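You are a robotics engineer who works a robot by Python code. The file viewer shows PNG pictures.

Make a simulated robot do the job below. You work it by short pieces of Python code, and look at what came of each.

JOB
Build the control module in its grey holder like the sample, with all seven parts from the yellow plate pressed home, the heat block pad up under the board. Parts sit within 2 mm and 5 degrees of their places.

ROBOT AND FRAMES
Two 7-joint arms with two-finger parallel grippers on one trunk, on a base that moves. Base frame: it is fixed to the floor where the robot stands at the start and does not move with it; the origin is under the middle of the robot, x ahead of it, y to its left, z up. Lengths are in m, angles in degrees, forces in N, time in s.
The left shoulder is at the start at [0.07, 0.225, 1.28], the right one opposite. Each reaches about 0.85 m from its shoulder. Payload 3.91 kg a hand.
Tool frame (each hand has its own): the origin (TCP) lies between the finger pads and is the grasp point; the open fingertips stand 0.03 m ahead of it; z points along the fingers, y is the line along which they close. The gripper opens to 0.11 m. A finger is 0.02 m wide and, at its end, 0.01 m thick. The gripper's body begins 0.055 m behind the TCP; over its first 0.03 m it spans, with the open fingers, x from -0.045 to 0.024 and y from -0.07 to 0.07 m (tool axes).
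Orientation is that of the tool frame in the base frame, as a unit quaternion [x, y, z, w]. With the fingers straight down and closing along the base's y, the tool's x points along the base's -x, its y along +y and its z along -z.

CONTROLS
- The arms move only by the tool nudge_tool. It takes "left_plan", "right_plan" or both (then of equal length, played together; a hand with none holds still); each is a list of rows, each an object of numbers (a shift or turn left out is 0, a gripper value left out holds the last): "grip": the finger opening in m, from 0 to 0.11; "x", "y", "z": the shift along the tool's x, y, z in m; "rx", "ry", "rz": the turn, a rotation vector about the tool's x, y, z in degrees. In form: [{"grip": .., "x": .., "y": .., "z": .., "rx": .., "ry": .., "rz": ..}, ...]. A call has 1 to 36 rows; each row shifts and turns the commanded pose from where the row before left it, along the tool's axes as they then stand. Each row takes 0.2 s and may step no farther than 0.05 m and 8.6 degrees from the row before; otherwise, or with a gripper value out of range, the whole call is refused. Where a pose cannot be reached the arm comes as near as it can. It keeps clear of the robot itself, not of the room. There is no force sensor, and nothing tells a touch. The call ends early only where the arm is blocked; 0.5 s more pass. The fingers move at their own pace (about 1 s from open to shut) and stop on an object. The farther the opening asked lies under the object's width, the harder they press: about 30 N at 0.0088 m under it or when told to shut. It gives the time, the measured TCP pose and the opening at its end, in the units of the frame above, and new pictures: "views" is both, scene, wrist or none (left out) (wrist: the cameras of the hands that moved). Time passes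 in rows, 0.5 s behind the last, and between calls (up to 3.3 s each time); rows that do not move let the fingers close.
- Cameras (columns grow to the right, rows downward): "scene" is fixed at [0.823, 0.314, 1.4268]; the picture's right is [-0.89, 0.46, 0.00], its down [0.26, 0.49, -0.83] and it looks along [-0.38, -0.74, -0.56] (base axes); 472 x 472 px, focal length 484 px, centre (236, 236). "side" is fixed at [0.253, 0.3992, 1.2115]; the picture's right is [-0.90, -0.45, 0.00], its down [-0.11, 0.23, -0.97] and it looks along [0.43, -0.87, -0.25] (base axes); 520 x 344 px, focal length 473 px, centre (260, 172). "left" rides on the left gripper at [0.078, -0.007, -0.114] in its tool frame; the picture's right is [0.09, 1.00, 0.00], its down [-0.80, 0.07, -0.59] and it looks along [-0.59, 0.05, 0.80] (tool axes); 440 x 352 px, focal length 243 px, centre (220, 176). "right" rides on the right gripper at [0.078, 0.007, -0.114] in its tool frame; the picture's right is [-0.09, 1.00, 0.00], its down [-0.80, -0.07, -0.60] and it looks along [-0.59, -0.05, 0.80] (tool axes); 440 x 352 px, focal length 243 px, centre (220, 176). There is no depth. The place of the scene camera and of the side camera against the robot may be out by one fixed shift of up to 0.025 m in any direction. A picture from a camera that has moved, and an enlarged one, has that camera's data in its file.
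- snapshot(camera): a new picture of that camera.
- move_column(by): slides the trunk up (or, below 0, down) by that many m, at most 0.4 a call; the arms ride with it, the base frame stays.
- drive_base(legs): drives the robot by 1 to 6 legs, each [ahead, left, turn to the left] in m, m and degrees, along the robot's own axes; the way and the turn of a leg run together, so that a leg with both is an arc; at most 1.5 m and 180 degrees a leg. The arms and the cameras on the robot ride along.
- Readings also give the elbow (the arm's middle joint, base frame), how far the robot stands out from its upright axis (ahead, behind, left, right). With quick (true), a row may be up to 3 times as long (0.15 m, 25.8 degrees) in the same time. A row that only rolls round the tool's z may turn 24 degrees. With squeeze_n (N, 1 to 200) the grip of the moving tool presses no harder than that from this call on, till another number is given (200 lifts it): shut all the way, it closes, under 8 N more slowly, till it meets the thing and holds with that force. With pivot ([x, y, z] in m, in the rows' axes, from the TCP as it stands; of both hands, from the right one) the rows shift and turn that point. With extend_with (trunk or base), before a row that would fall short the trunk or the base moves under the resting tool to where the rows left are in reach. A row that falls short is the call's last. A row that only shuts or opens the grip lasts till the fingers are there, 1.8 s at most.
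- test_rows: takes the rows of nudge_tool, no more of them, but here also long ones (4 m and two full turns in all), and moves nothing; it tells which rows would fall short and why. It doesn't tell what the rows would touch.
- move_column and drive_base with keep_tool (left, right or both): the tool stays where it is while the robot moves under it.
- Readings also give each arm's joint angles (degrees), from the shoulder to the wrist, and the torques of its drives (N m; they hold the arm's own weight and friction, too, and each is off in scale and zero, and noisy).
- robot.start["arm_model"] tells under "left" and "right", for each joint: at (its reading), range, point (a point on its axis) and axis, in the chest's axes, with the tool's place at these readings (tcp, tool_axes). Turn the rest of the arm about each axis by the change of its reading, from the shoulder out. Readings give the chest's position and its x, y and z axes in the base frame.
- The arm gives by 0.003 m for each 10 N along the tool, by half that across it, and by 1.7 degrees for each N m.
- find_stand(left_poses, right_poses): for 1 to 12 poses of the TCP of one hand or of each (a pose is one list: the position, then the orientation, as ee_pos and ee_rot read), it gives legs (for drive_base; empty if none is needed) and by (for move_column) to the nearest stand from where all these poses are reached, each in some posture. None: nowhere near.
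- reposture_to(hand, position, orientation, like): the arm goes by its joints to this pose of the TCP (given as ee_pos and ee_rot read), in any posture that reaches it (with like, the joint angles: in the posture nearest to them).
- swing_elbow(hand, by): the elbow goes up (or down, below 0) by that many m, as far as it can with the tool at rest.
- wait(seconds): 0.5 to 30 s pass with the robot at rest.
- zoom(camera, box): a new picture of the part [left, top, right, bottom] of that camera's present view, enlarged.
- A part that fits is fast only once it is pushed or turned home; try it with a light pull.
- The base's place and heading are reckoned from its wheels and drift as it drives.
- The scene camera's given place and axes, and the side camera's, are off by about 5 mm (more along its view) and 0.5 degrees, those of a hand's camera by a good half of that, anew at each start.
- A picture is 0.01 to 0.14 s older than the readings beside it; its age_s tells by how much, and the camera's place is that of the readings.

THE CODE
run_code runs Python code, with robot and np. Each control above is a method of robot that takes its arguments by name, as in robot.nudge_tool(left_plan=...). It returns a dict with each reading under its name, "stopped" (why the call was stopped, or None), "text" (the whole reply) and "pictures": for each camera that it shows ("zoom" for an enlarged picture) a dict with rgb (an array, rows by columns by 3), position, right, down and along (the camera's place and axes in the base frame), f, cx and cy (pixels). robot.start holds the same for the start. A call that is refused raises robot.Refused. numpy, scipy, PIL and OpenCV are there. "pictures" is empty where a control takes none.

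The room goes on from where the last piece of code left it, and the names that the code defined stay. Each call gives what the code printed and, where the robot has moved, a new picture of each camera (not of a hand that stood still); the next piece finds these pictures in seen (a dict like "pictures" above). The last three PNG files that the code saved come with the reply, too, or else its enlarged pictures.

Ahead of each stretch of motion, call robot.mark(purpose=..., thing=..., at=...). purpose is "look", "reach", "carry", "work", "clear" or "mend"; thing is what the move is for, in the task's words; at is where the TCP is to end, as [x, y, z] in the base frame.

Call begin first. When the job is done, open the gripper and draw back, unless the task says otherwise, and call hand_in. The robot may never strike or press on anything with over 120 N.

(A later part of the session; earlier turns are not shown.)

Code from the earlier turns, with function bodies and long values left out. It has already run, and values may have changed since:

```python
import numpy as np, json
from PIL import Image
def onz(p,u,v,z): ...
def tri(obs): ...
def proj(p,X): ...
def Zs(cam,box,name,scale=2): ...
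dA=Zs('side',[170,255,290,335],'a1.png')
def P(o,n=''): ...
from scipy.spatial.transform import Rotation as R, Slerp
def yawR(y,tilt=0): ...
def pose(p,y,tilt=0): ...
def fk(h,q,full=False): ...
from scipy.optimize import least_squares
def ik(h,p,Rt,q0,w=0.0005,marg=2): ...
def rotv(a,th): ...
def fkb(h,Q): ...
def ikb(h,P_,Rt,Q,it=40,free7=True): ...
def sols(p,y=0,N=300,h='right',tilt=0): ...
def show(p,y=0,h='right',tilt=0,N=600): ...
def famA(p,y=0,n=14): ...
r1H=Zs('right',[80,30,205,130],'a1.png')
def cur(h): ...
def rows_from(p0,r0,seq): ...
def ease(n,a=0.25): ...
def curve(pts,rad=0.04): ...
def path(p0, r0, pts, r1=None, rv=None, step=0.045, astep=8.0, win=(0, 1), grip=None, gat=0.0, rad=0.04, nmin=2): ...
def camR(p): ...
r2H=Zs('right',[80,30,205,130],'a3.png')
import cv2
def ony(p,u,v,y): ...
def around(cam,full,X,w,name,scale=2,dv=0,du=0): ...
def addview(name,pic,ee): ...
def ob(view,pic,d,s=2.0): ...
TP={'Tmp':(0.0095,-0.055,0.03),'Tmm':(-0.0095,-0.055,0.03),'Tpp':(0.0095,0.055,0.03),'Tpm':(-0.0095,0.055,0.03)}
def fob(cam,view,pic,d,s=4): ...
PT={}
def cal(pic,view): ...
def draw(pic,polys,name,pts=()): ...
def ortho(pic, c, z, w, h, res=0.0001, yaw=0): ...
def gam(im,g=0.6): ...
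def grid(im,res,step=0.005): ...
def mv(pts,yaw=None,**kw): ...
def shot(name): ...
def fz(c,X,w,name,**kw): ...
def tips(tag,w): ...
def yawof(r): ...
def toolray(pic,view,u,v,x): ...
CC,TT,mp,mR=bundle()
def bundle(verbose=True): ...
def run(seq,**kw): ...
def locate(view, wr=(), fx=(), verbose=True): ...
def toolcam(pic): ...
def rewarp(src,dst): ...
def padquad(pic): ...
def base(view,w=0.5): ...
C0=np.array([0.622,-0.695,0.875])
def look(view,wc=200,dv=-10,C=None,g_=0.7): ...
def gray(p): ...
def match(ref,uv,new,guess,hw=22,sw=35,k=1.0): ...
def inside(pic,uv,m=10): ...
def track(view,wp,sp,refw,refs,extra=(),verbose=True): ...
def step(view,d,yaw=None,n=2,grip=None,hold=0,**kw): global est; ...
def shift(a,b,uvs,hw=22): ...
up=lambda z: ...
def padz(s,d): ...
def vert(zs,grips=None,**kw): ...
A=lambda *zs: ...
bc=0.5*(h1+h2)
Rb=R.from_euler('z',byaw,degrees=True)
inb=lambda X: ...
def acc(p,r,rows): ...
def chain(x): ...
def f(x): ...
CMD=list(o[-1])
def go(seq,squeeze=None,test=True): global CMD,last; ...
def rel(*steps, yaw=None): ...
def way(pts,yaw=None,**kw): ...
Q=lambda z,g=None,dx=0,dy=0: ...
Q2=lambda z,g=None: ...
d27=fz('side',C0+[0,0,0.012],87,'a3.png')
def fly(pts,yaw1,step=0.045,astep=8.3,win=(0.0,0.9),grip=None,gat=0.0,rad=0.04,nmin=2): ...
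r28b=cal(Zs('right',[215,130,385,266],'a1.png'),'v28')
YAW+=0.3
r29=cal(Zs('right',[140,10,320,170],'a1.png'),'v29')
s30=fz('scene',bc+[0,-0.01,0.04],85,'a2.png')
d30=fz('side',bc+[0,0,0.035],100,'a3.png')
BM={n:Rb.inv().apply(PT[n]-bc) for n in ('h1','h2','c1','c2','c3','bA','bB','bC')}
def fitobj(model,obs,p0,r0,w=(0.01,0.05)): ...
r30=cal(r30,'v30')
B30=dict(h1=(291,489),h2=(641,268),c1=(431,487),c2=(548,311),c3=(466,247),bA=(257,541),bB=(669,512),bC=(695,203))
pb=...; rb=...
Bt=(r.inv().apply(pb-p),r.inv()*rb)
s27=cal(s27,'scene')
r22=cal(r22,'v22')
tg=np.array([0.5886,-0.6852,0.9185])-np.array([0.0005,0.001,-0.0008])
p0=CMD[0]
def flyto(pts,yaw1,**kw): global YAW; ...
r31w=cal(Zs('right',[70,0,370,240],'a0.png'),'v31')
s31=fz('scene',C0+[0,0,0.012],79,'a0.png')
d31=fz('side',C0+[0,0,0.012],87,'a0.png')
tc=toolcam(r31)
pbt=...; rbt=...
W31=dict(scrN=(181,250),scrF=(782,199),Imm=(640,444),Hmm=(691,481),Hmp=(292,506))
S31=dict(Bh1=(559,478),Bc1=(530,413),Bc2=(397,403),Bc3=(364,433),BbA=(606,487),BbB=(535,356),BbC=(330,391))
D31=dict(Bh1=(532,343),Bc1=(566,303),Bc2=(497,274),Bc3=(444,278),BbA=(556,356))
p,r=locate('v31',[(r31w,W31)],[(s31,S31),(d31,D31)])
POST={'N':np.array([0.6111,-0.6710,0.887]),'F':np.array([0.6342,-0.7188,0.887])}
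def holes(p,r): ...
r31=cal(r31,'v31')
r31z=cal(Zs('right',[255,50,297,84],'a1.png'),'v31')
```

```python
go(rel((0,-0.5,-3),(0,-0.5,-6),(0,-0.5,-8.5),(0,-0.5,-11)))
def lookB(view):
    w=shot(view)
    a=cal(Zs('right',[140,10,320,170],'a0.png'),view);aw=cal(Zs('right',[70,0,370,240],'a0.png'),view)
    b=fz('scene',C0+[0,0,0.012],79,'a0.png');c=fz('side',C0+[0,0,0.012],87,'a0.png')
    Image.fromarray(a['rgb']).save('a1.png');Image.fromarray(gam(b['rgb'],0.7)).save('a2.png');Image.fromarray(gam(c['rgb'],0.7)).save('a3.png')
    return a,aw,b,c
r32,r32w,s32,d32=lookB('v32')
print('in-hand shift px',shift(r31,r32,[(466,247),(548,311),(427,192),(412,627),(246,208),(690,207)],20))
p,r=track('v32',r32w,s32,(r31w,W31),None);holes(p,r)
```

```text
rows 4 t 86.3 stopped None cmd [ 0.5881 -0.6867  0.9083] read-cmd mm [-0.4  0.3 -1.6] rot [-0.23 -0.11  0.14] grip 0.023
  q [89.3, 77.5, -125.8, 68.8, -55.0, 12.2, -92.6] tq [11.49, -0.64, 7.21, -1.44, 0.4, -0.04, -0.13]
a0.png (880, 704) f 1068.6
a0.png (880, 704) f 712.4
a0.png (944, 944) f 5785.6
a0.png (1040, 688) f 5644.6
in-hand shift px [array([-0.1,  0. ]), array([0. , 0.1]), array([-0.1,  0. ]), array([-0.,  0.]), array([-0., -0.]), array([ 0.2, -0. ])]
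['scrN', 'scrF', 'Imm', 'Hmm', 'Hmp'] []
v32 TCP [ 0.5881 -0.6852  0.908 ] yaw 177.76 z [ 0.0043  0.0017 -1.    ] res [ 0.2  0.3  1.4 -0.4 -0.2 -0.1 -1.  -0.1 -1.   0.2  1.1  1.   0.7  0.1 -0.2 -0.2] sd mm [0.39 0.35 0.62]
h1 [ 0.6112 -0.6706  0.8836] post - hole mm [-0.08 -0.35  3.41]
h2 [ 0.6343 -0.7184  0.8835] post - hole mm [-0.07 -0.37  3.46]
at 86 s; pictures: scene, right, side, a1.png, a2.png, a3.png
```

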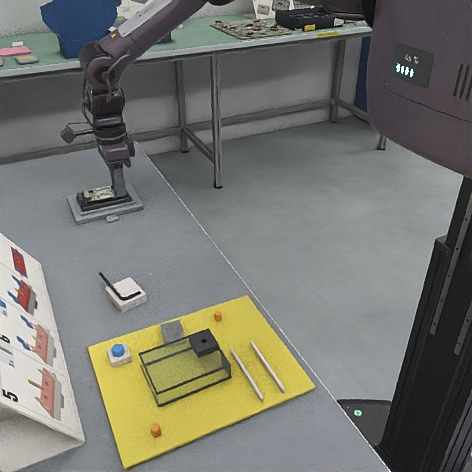

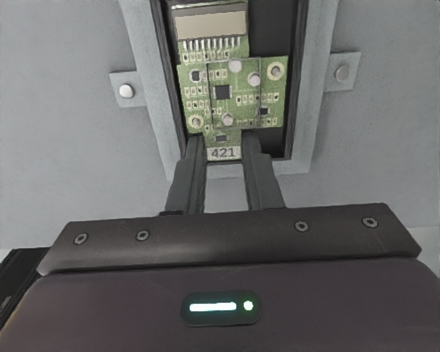

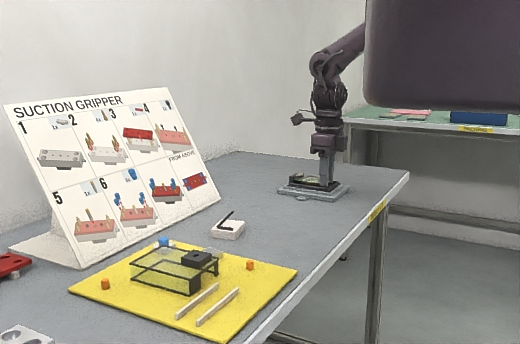

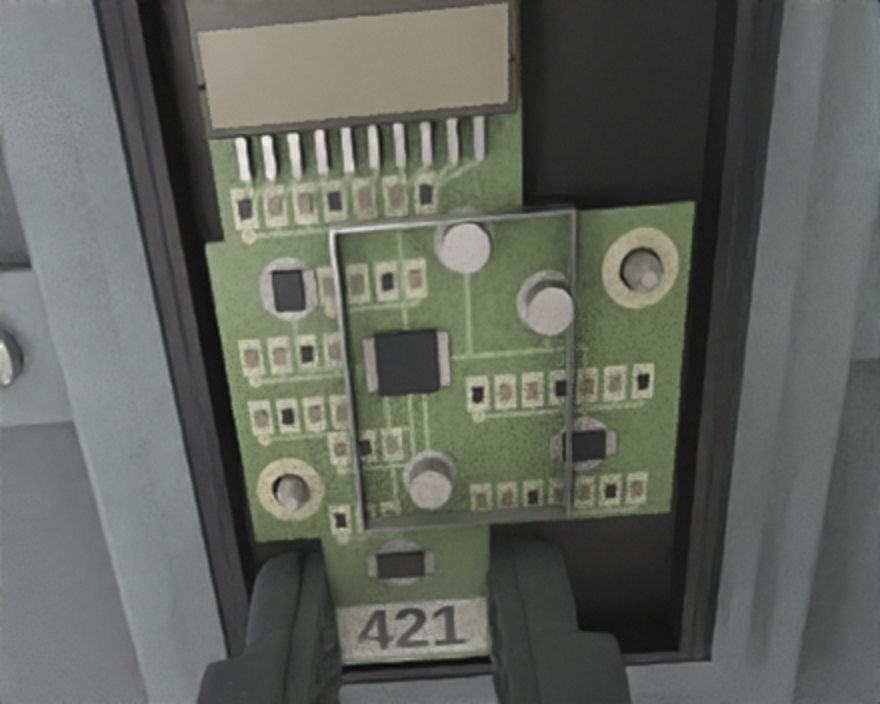

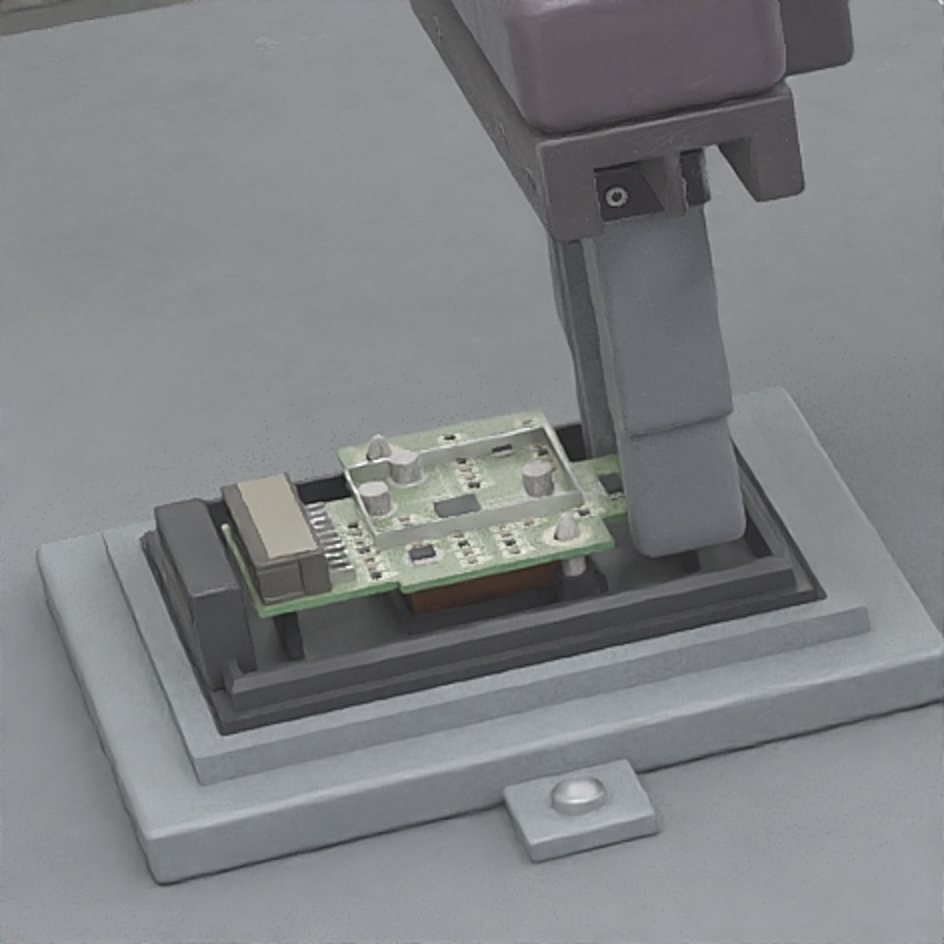

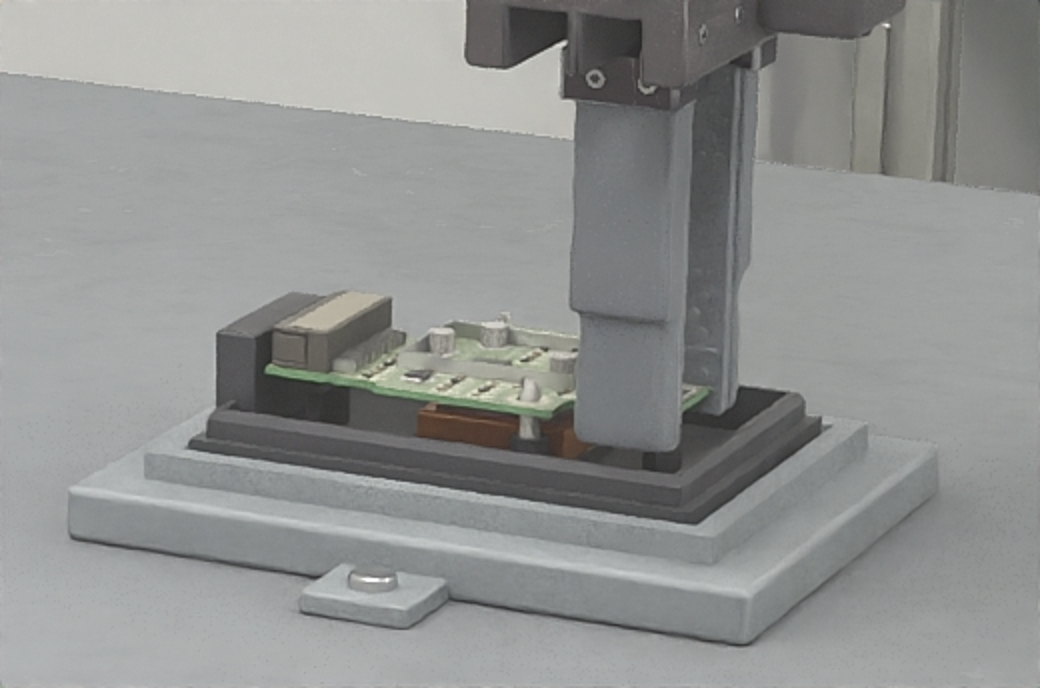

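```python
go(rel((0,0,-3),(0,0,-6),(0,0,-8),(0,0,-9.5)))
r33,r33w,s33,d33=lookB('v33')
print('in-hand shift px',shift(r31,r33,[(466,247),(548,311),(427,192),(412,627),(246,208),(690,207)],20))
p,r=track('v33',r33w,s33,(r31w,W31),None);holes(p,r)
```

```text
rows 4 t 87.3 stopped None cmd [ 0.5881 -0.6867  0.8988] read-cmd mm [0.8 0.  2.5] rot [-0.35 -0.22  0.14] grip 0.023
  q [87.8, 76.6, -125.9, 67.9, -53.5, 12.8, -92.1] tq [8.71, -2.11, 5.99, -0.7, 0.69, 0.41, -0.1]
a0.png (880, 704) f 1068.6
a0.png (880, 704) f 712.4
a0.png (944, 944) f 5785.6
a0.png (1040, 688) f 5644.6
in-hand shift px [array([-0.2, -0.1]), array([0.1, 0.1]), array([ 0. , -0.1]), array([-0.,  0.]), array([-0. ,  0.1]), array([-0. ,  0.2])]
['scrN', 'scrF', 'Imm', 'Hmm', 'Hmp'] []
v33 TCP [ 0.5882 -0.685   0.9014] yaw 177.81 z [ 0.0047 -0.0011 -1.    ] res [ 0.2  0.7  1.9 -0.2 -0.4 -0.  -1.3 -0.1 -0.8 -0.4  0.3  1.   0.5 -0.  -0.3 -0.4] sd mm [0.38 0.34 0.6 ]
h1 [ 0.6113 -0.6704  0.877 ] post - hole mm [-0.16 -0.58  9.98]
h2 [ 0.6344 -0.7182  0.8771] post - hole mm [-0.19 -0.62  9.89]
at 87 s; pictures: scene, right, side, a1.png, a2.png, a3.png
```

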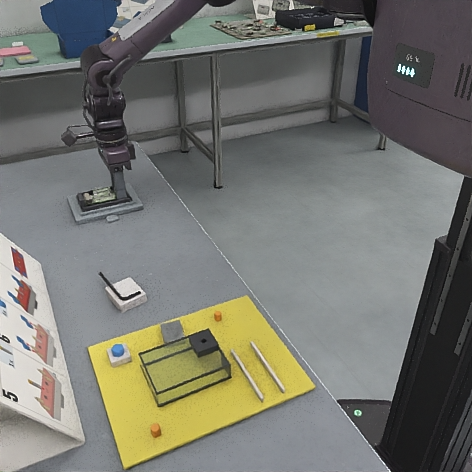

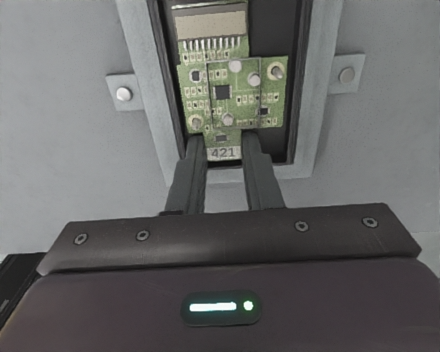

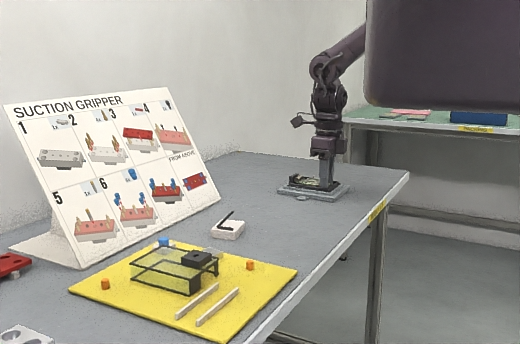

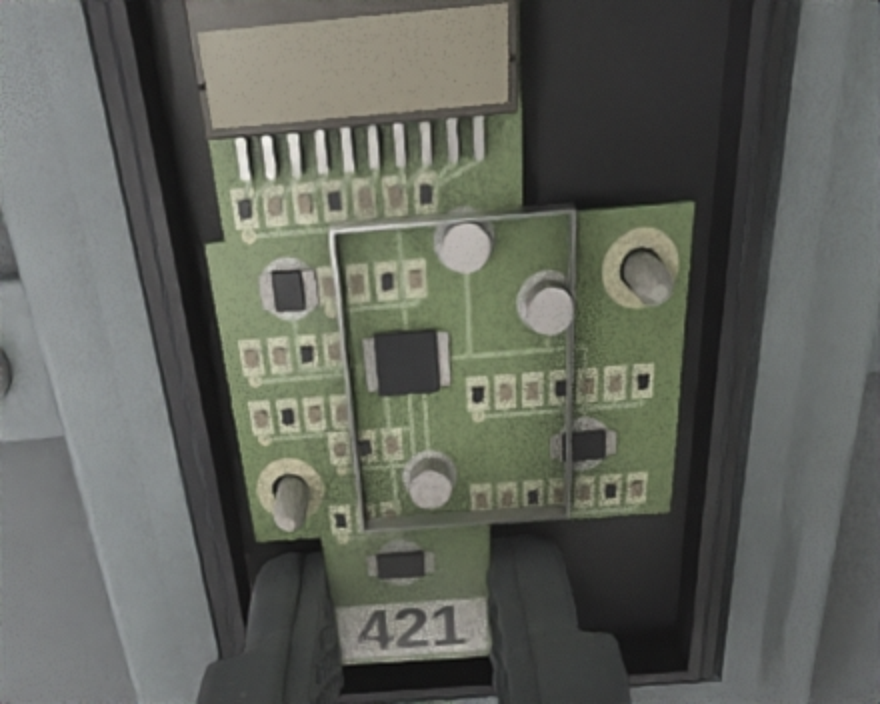

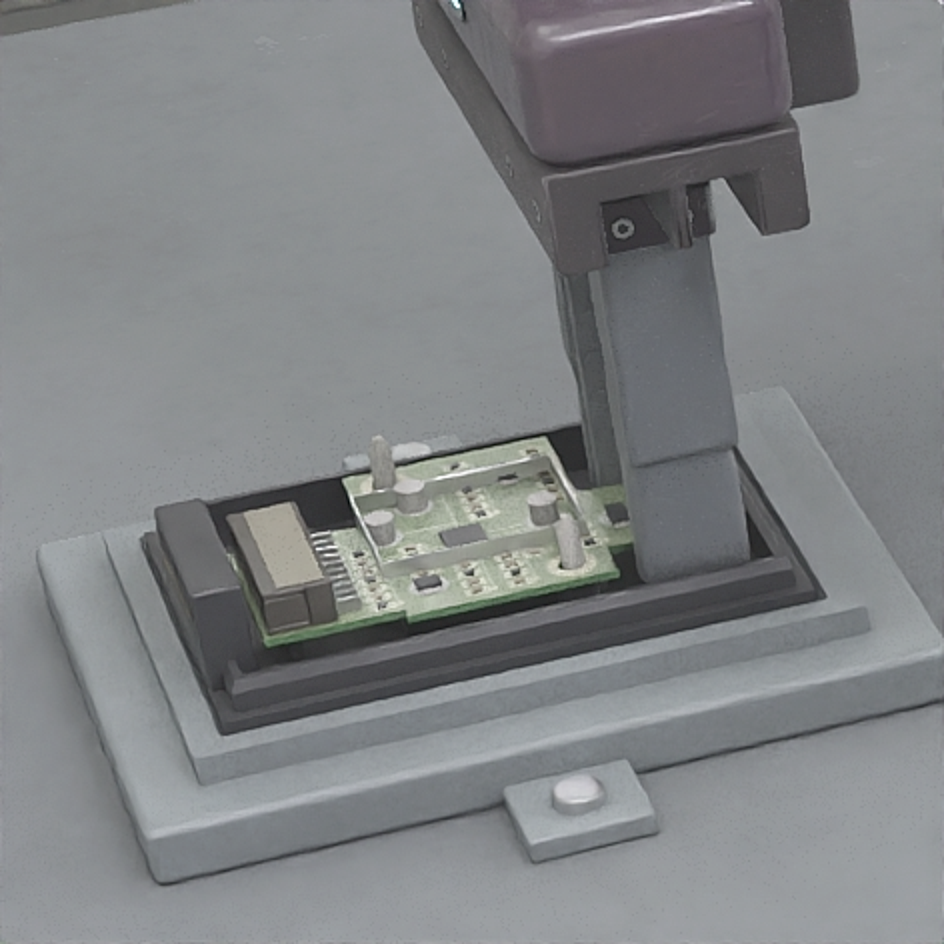

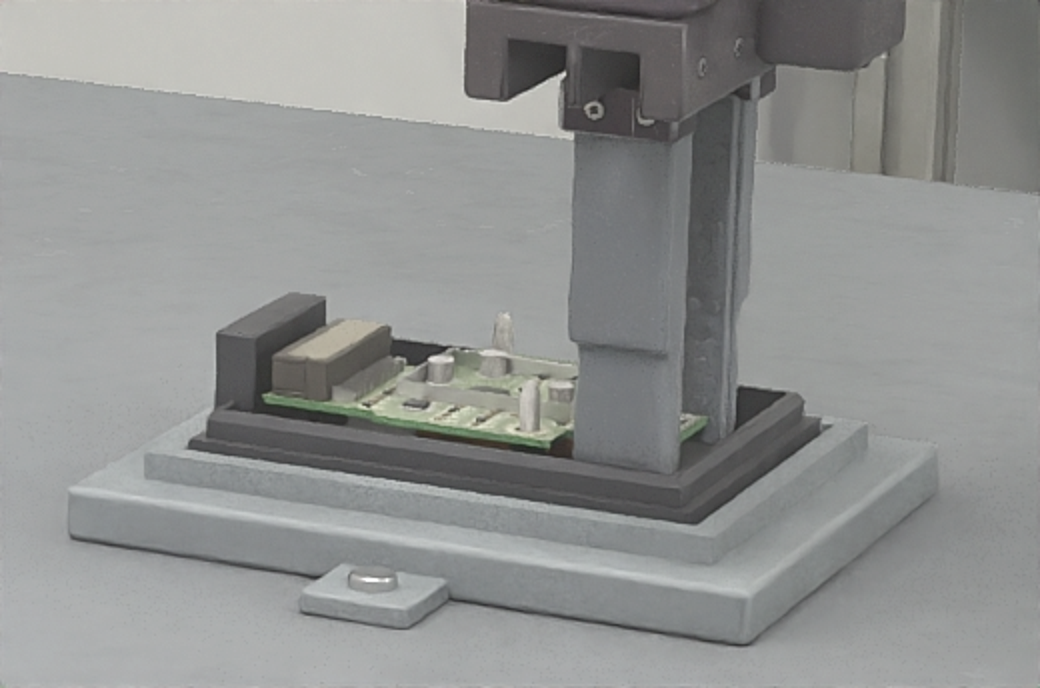

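```python
robot.mark(purpose='work',thing='the board (press home)',at=[0.588,-0.685,0.900])
go(rel((0,0,-3),(0,0,-6),(0,0,-9.5),(0,0,-9.5)))
r34,r34w,s34,d34=lookB('v34')
print('in-hand shift px',shift(r31,r34,[(466,247),(548,311),(427,192),(412,627),(246,208),(690,207)],20))
print('side px',shift(d33,d34,[(275,385),(440,368),(416,404),(548,440),(230,335),(795,397)],12),'scene px',shift(s33,s34,[(268,625),(380,525),(427,581),(543,505),(612,570)],12))
```

```text
rows 4 t 88.3 stopped None cmd [ 0.5881 -0.6867  0.8893] read-cmd mm [ 0.8  0.2 11.6] rot [-0.35 -0.45 -0.21] grip 0.023
  q [86.9, 75.7, -125.8, 66.6, -52.8, 13.4, -91.7] tq [5.72, -3.66, 3.3, 1.53, 1.61, 0.48, -0.18]
a0.png (880, 704) f 1068.6
a0.png (880, 704) f 712.4
a0.png (944, 944) f 5785.6
a0.png (1040, 688) f 5644.6
in-hand shift px [array([-1.4,  0.6]), array([-1.5,  0. ]), array([-2.3,  0.2]), array([0.1, 0.7]), array([-2.2,  1.8]), array([-2.8, -0.3])]
side px [array([ 0.4, -0.6]), array([-0.5,  0.6]), array([-0.1,  0.1]), array([0.1, 0.4]), array([0.7, 0.2]), array([0.1, 0.6])] scene px [array([-0.1, -0.3]), array([-0.,  1.]), array([0.2, 0.1]), array([-0.5,  1.1]), array([0.7, 0.6])]
at 88 s; pictures: scene, side, a1.png, a2.png, a3.png
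```

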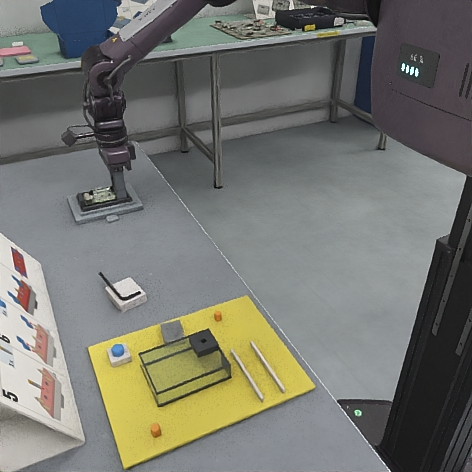

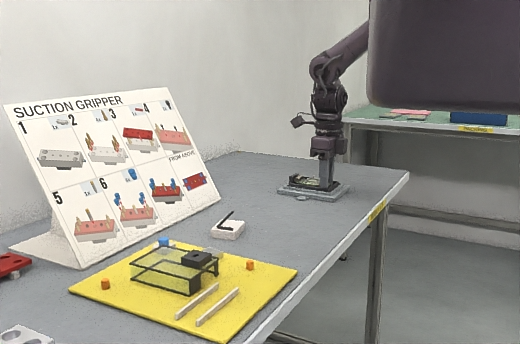

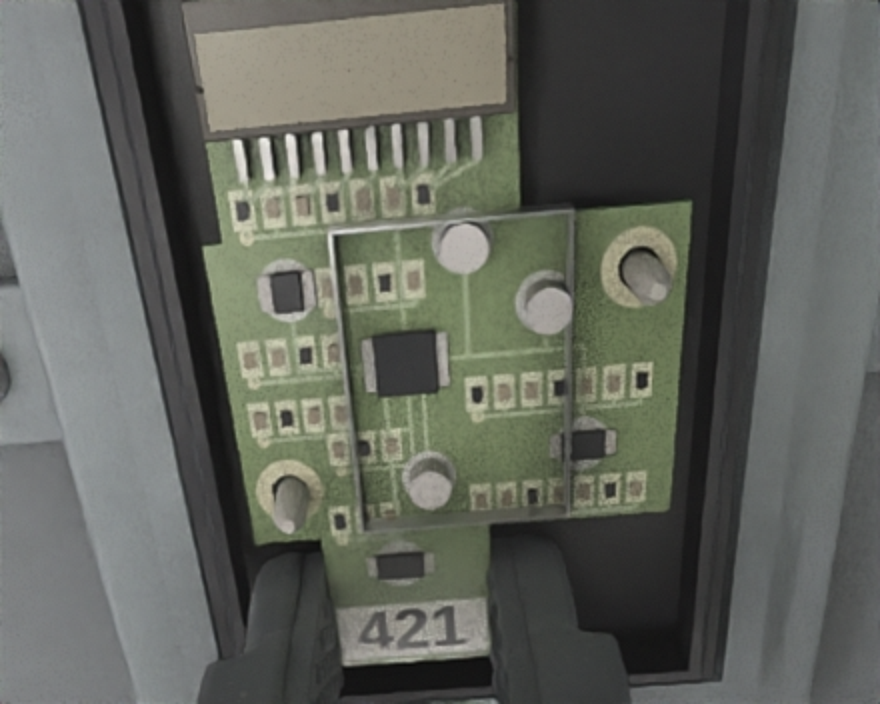

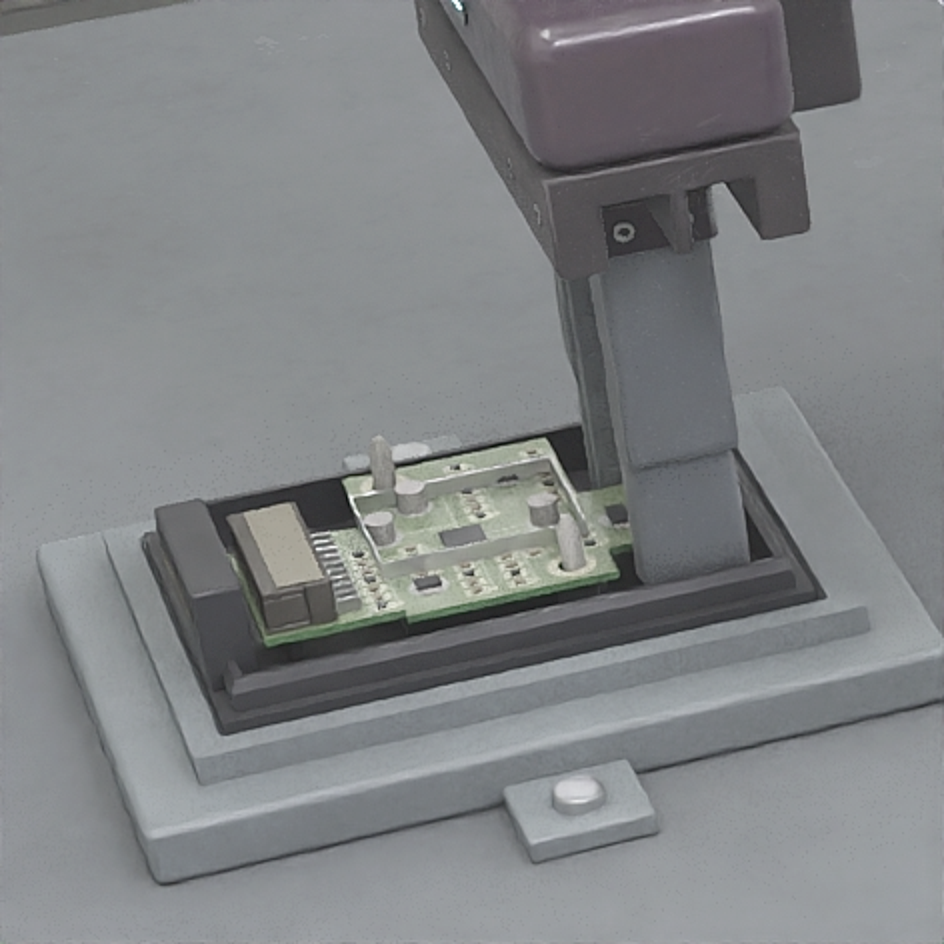

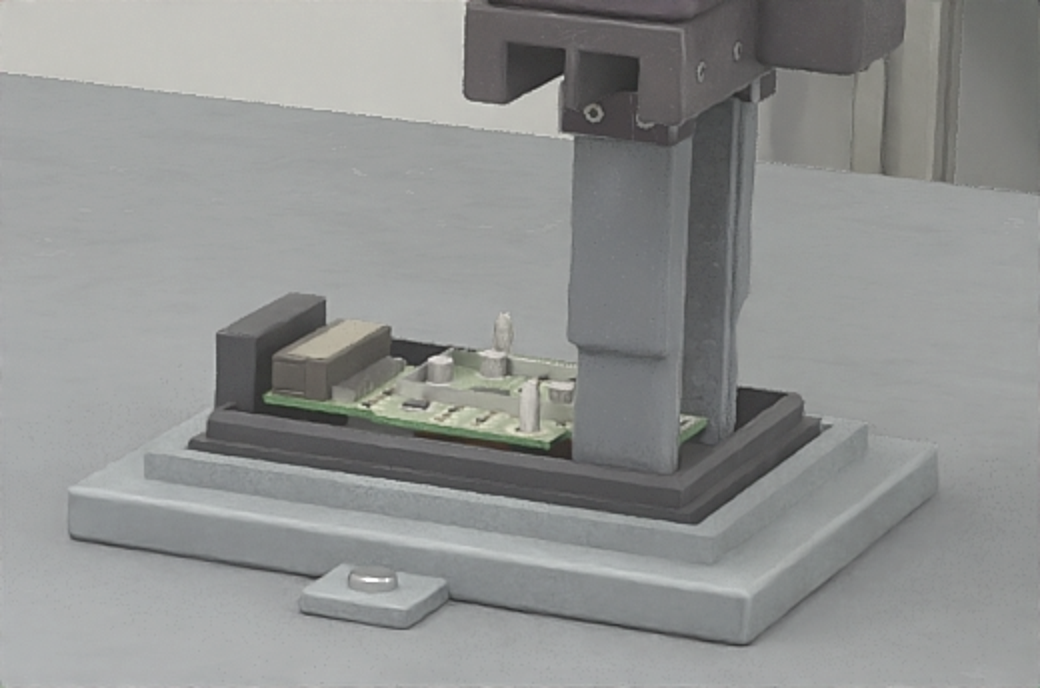

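```python
for n,a_,b_,c_ in [('bA',(255,545),(618,569),(550,438)),('c3',(463,247),(379,519),(440,361)),('c2',(546,311),(410,487),(494,357)),('bC',(691,201),(342,478),None)]:
    P([(cal(r34,'v33'),*a_),(s34,*b_)]+([(d34,*c_)] if c_ else []),n)
robot.mark(purpose='work',thing='the board (light pull)',at=[0.588,-0.685,0.904])
go(rel((0,0,5),(0,0,10),(0,0,13),(0,0,15.2)))
r35,r35w,s35,d35=lookB('v35')
print('in-hand shift px',shift(r34,r35,[(466,247),(548,311),(427,192),(412,627),(246,208),(690,207)],20))
print('side px',shift(d34,d35,[(275,385),(440,368),(416,404),(594,112),(230,335),(795,397)],12))
```

```text
bA [ 0.6039 -0.6638  0.8767] [0.5 0.5 0.1]
c3 [ 0.6403 -0.6968  0.8807] [0.2 0.2 0.2]
c2 [ 0.6317 -0.7063  0.8805] [0.2 0.4 0.3]
bC [ 0.6411 -0.7241  0.8768] [0.1 0.1]
rows 4 t 89.3 stopped None cmd [ 0.5881 -0.6867  0.9045] read-cmd mm [-0.7  0.2 -1.9] rot [-0.   -0.    0.02] grip 0.023
  q [87.9, 76.8, -125.4, 67.9, -54.4, 12.8, -92.4] tq [11.98, -0.45, 7.84, -1.92, 0.77, -0.12, -0.27]
a0.png (880, 704) f 1068.6
a0.png (880, 704) f 712.4
a0.png (944, 944) f 5785.6
a0.png (1040, 688) f 5644.6
in-hand shift px [array([-0.2,  0.1]), array([-0.4,  0.2]), array([-0.1,  0.3]), array([-0.1,  0. ]), array([-0. ,  0.1]), array([-0.1, -0.1])]
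side px [array([-0.1, -3.7]), array([-0.3, -5. ]), array([ 0.7, -6.4]), array([ -0.2, -10.3]), array([ 0.3, -0.5]), array([ 0. , -0.8])]
at 89 s; pictures: scene, side, a1.png, a2.png, a3.png
```

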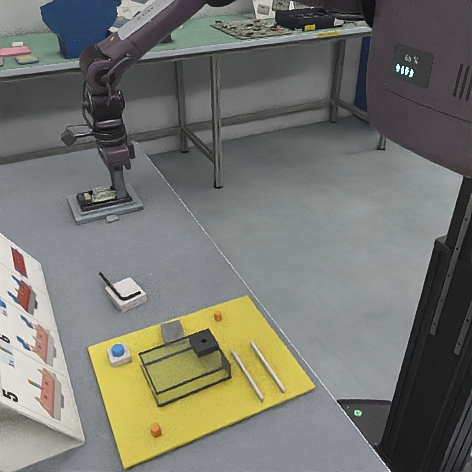

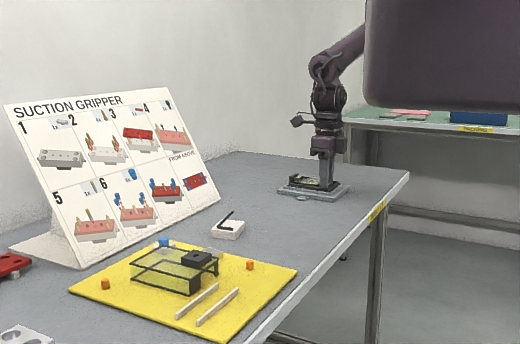

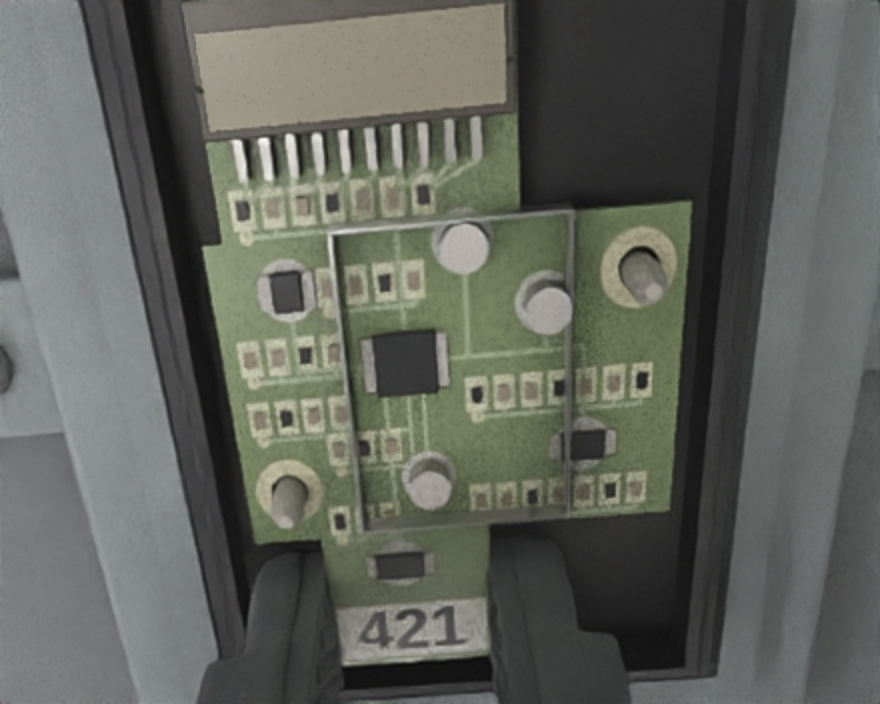

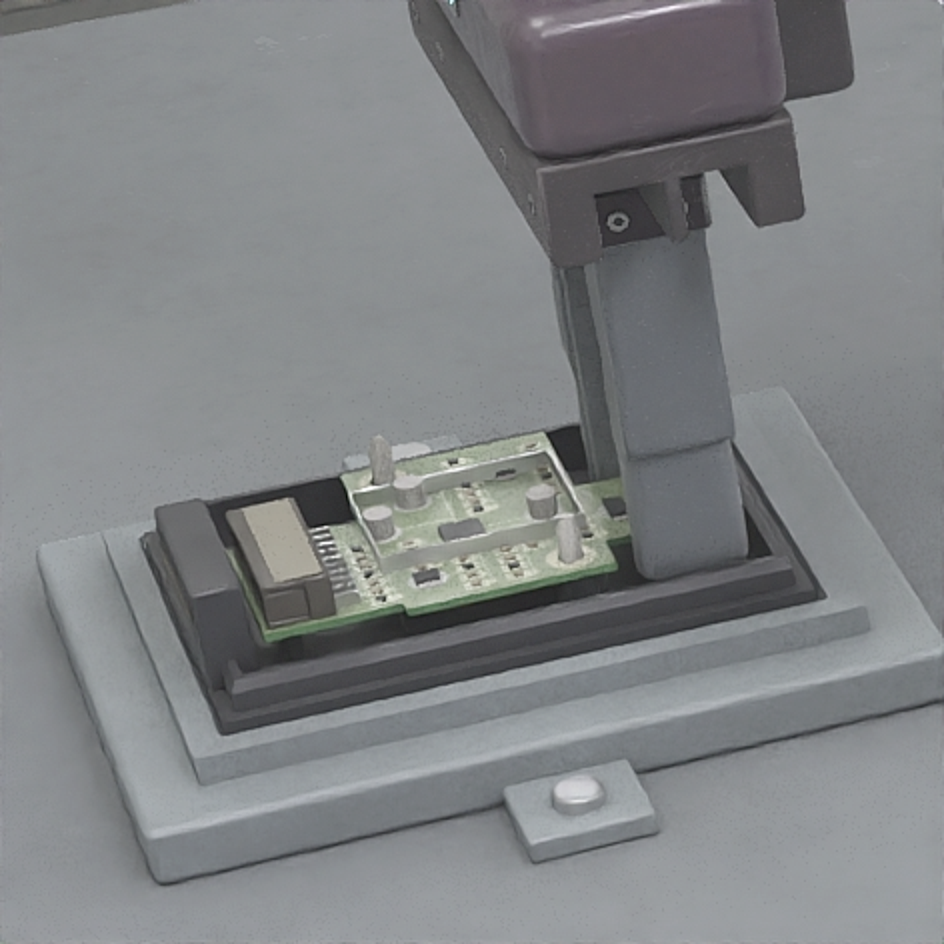

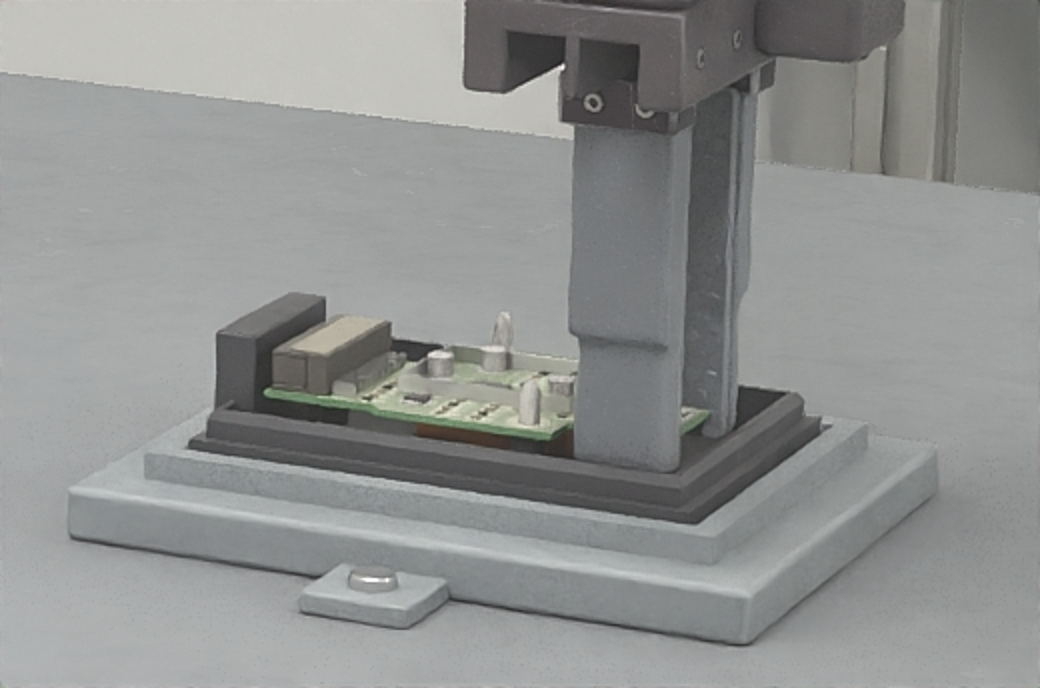

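```python
robot.mark(purpose='work',thing='the board (press home)',at=[0.588,-0.685,0.900])
go(rel((0,0,-3.5),(0,0,-7.5),(0,0,-11),(0,0,-11),(0,0,-7),(0,0,-4)))
robot.mark(purpose='clear',thing='the board',at=[0.588,-0.685,0.935])
go(rel((0,0,0,0.0275),(0,0,0,0.0275),(0,0,6),(0,0,16),(0,0,28),(0,0,35)))
r36,r36w,s36,d36=lookB('v36')
print('side px',shift(d34,d36,[(275,385),(440,368),(416,404),(548,440),(230,335),(795,397)],12))
Image.fromarray(gam(r36w['rgb'],0.8)).save('a0.png');Image.fromarray(r36['rgb']).save('a1.png');Image.fromarray(gam(d36['rgb'],0.7)).save('a3.png')
```

```text
rows 6 t 90.9 stopped None cmd [ 0.5881 -0.6867  0.9005] read-cmd mm [-1.2  0.  -0. ] rot [-0.23 -0.22 -0.09] grip 0.023
  q [87.4, 76.9, -125.1, 68.0, -53.8, 12.5, -92.3] tq [10.63, -0.58, 6.8, -1.4, 0.17, -0.03, -0.19]
rows 6 t 92.9 stopped None cmd [ 0.5881 -0.6867  0.9355] read-cmd mm [ 0.5  1.3 -0.3] rot [-0.23 -0.22 -0.09] grip 0.0279
  q [92.7, 80.5, -122.6, 71.2, -61.1, 9.6, -94.7] tq [9.41, -1.89, 7.06, -2.0, 0.08, -0.02, -0.15]
a0.png (880, 704) f 1068.6
a0.png (880, 704) f 712.4
a0.png (944, 944) f 5785.6
a0.png (1040, 688) f 5644.6
side px [array([0.9, 1.2]), array([ 1.2, -0.4]), array([ 0.5, -0.4]), array([ 1.6, -1.5]), array([ 0.3, -0.6]), array([-0.1, -0.7])]
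at 93 s; pictures: scene, right, side, a0.png, a1.png, a3.png
```

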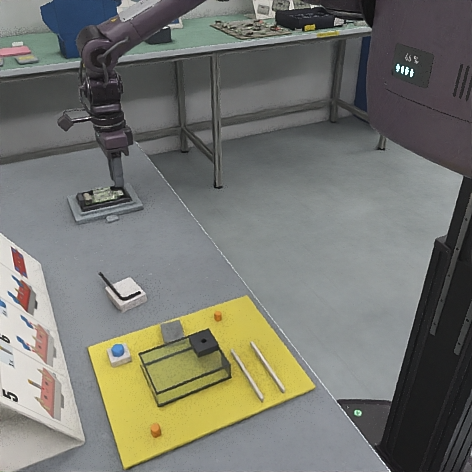

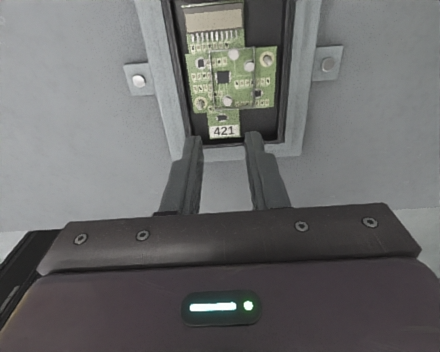

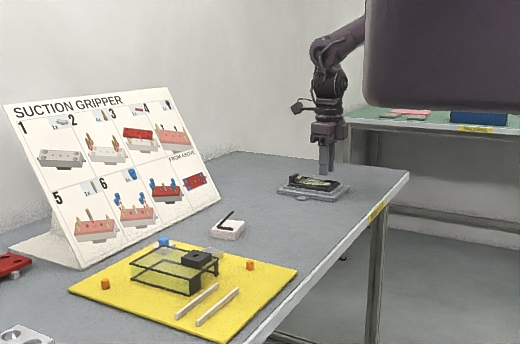

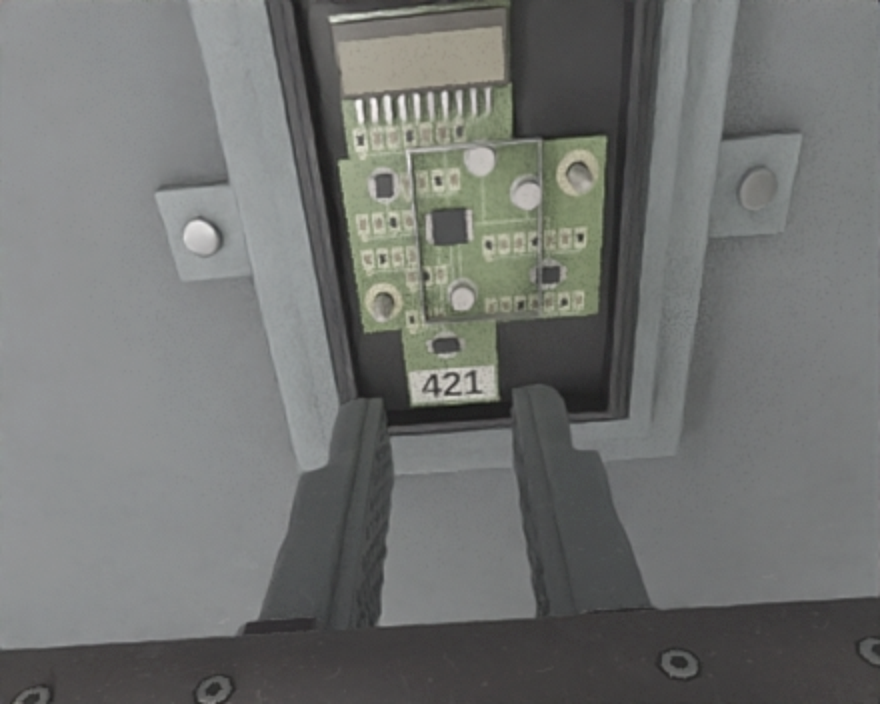

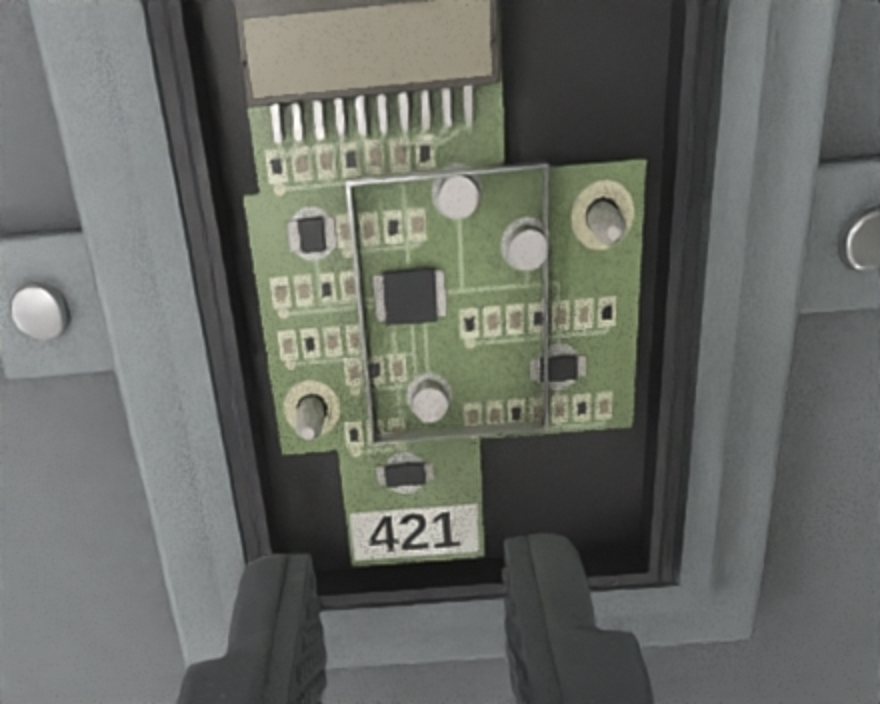

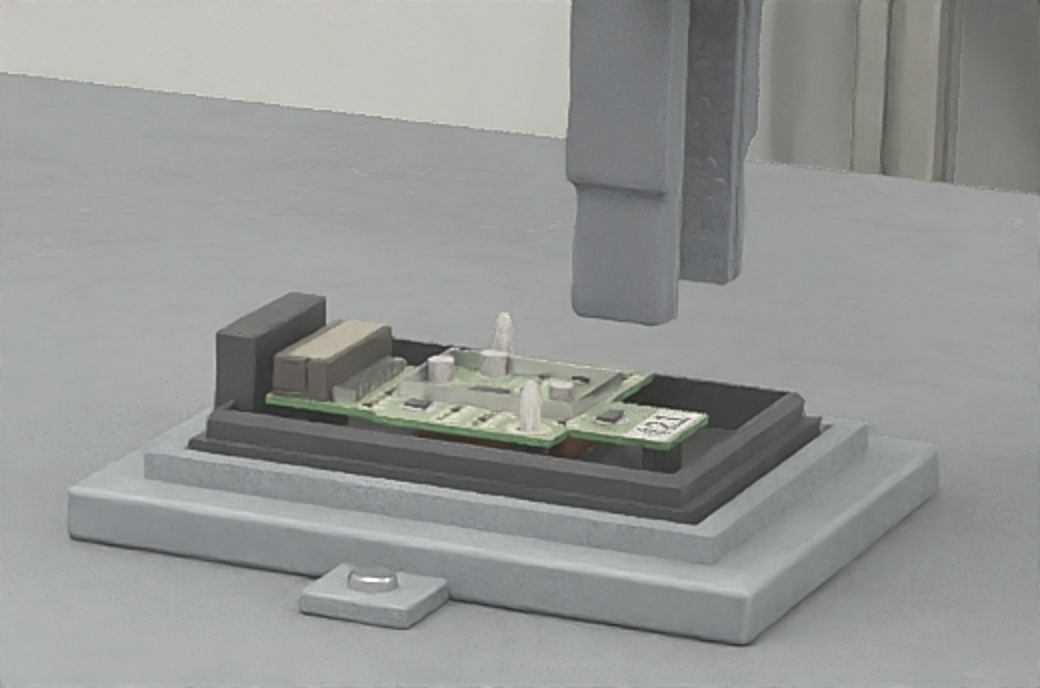

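```python
p,r=track('v36',r36w,s36,(r31w,W31),None)
r36z=cal(Zs('right',[185,35,290,119],'a1.png'),'v36')
s36z=fz('scene',np.array([0.623,-0.695,0.88]),45,'a2.png');d36z=fz('side',np.array([0.623,-0.695,0.88]),45,'a3.png')
```

```text
['scrN', 'scrF', 'Imm', 'Hmm', 'Hmp'] []
v36 TCP [ 0.5884 -0.685   0.9336] yaw 177.72 z [ 0.0052 -0.0023 -1.    ] res [ -1.4   0.4   0.2  -0.5  -0.2   0.7  -1.    1.1   9.7 -11.6   0.6   0.6  -1.   -0.2  -0.3  -0.1] sd mm [0.48 0.45 0.9 ]
a1.png (880, 704) f 2035.4
a2.png (944, 944) f 10157.0
a3.png (1040, 688) f 10910.2
at 93 s; pictures: a1.png, a2.png, a3.png
```

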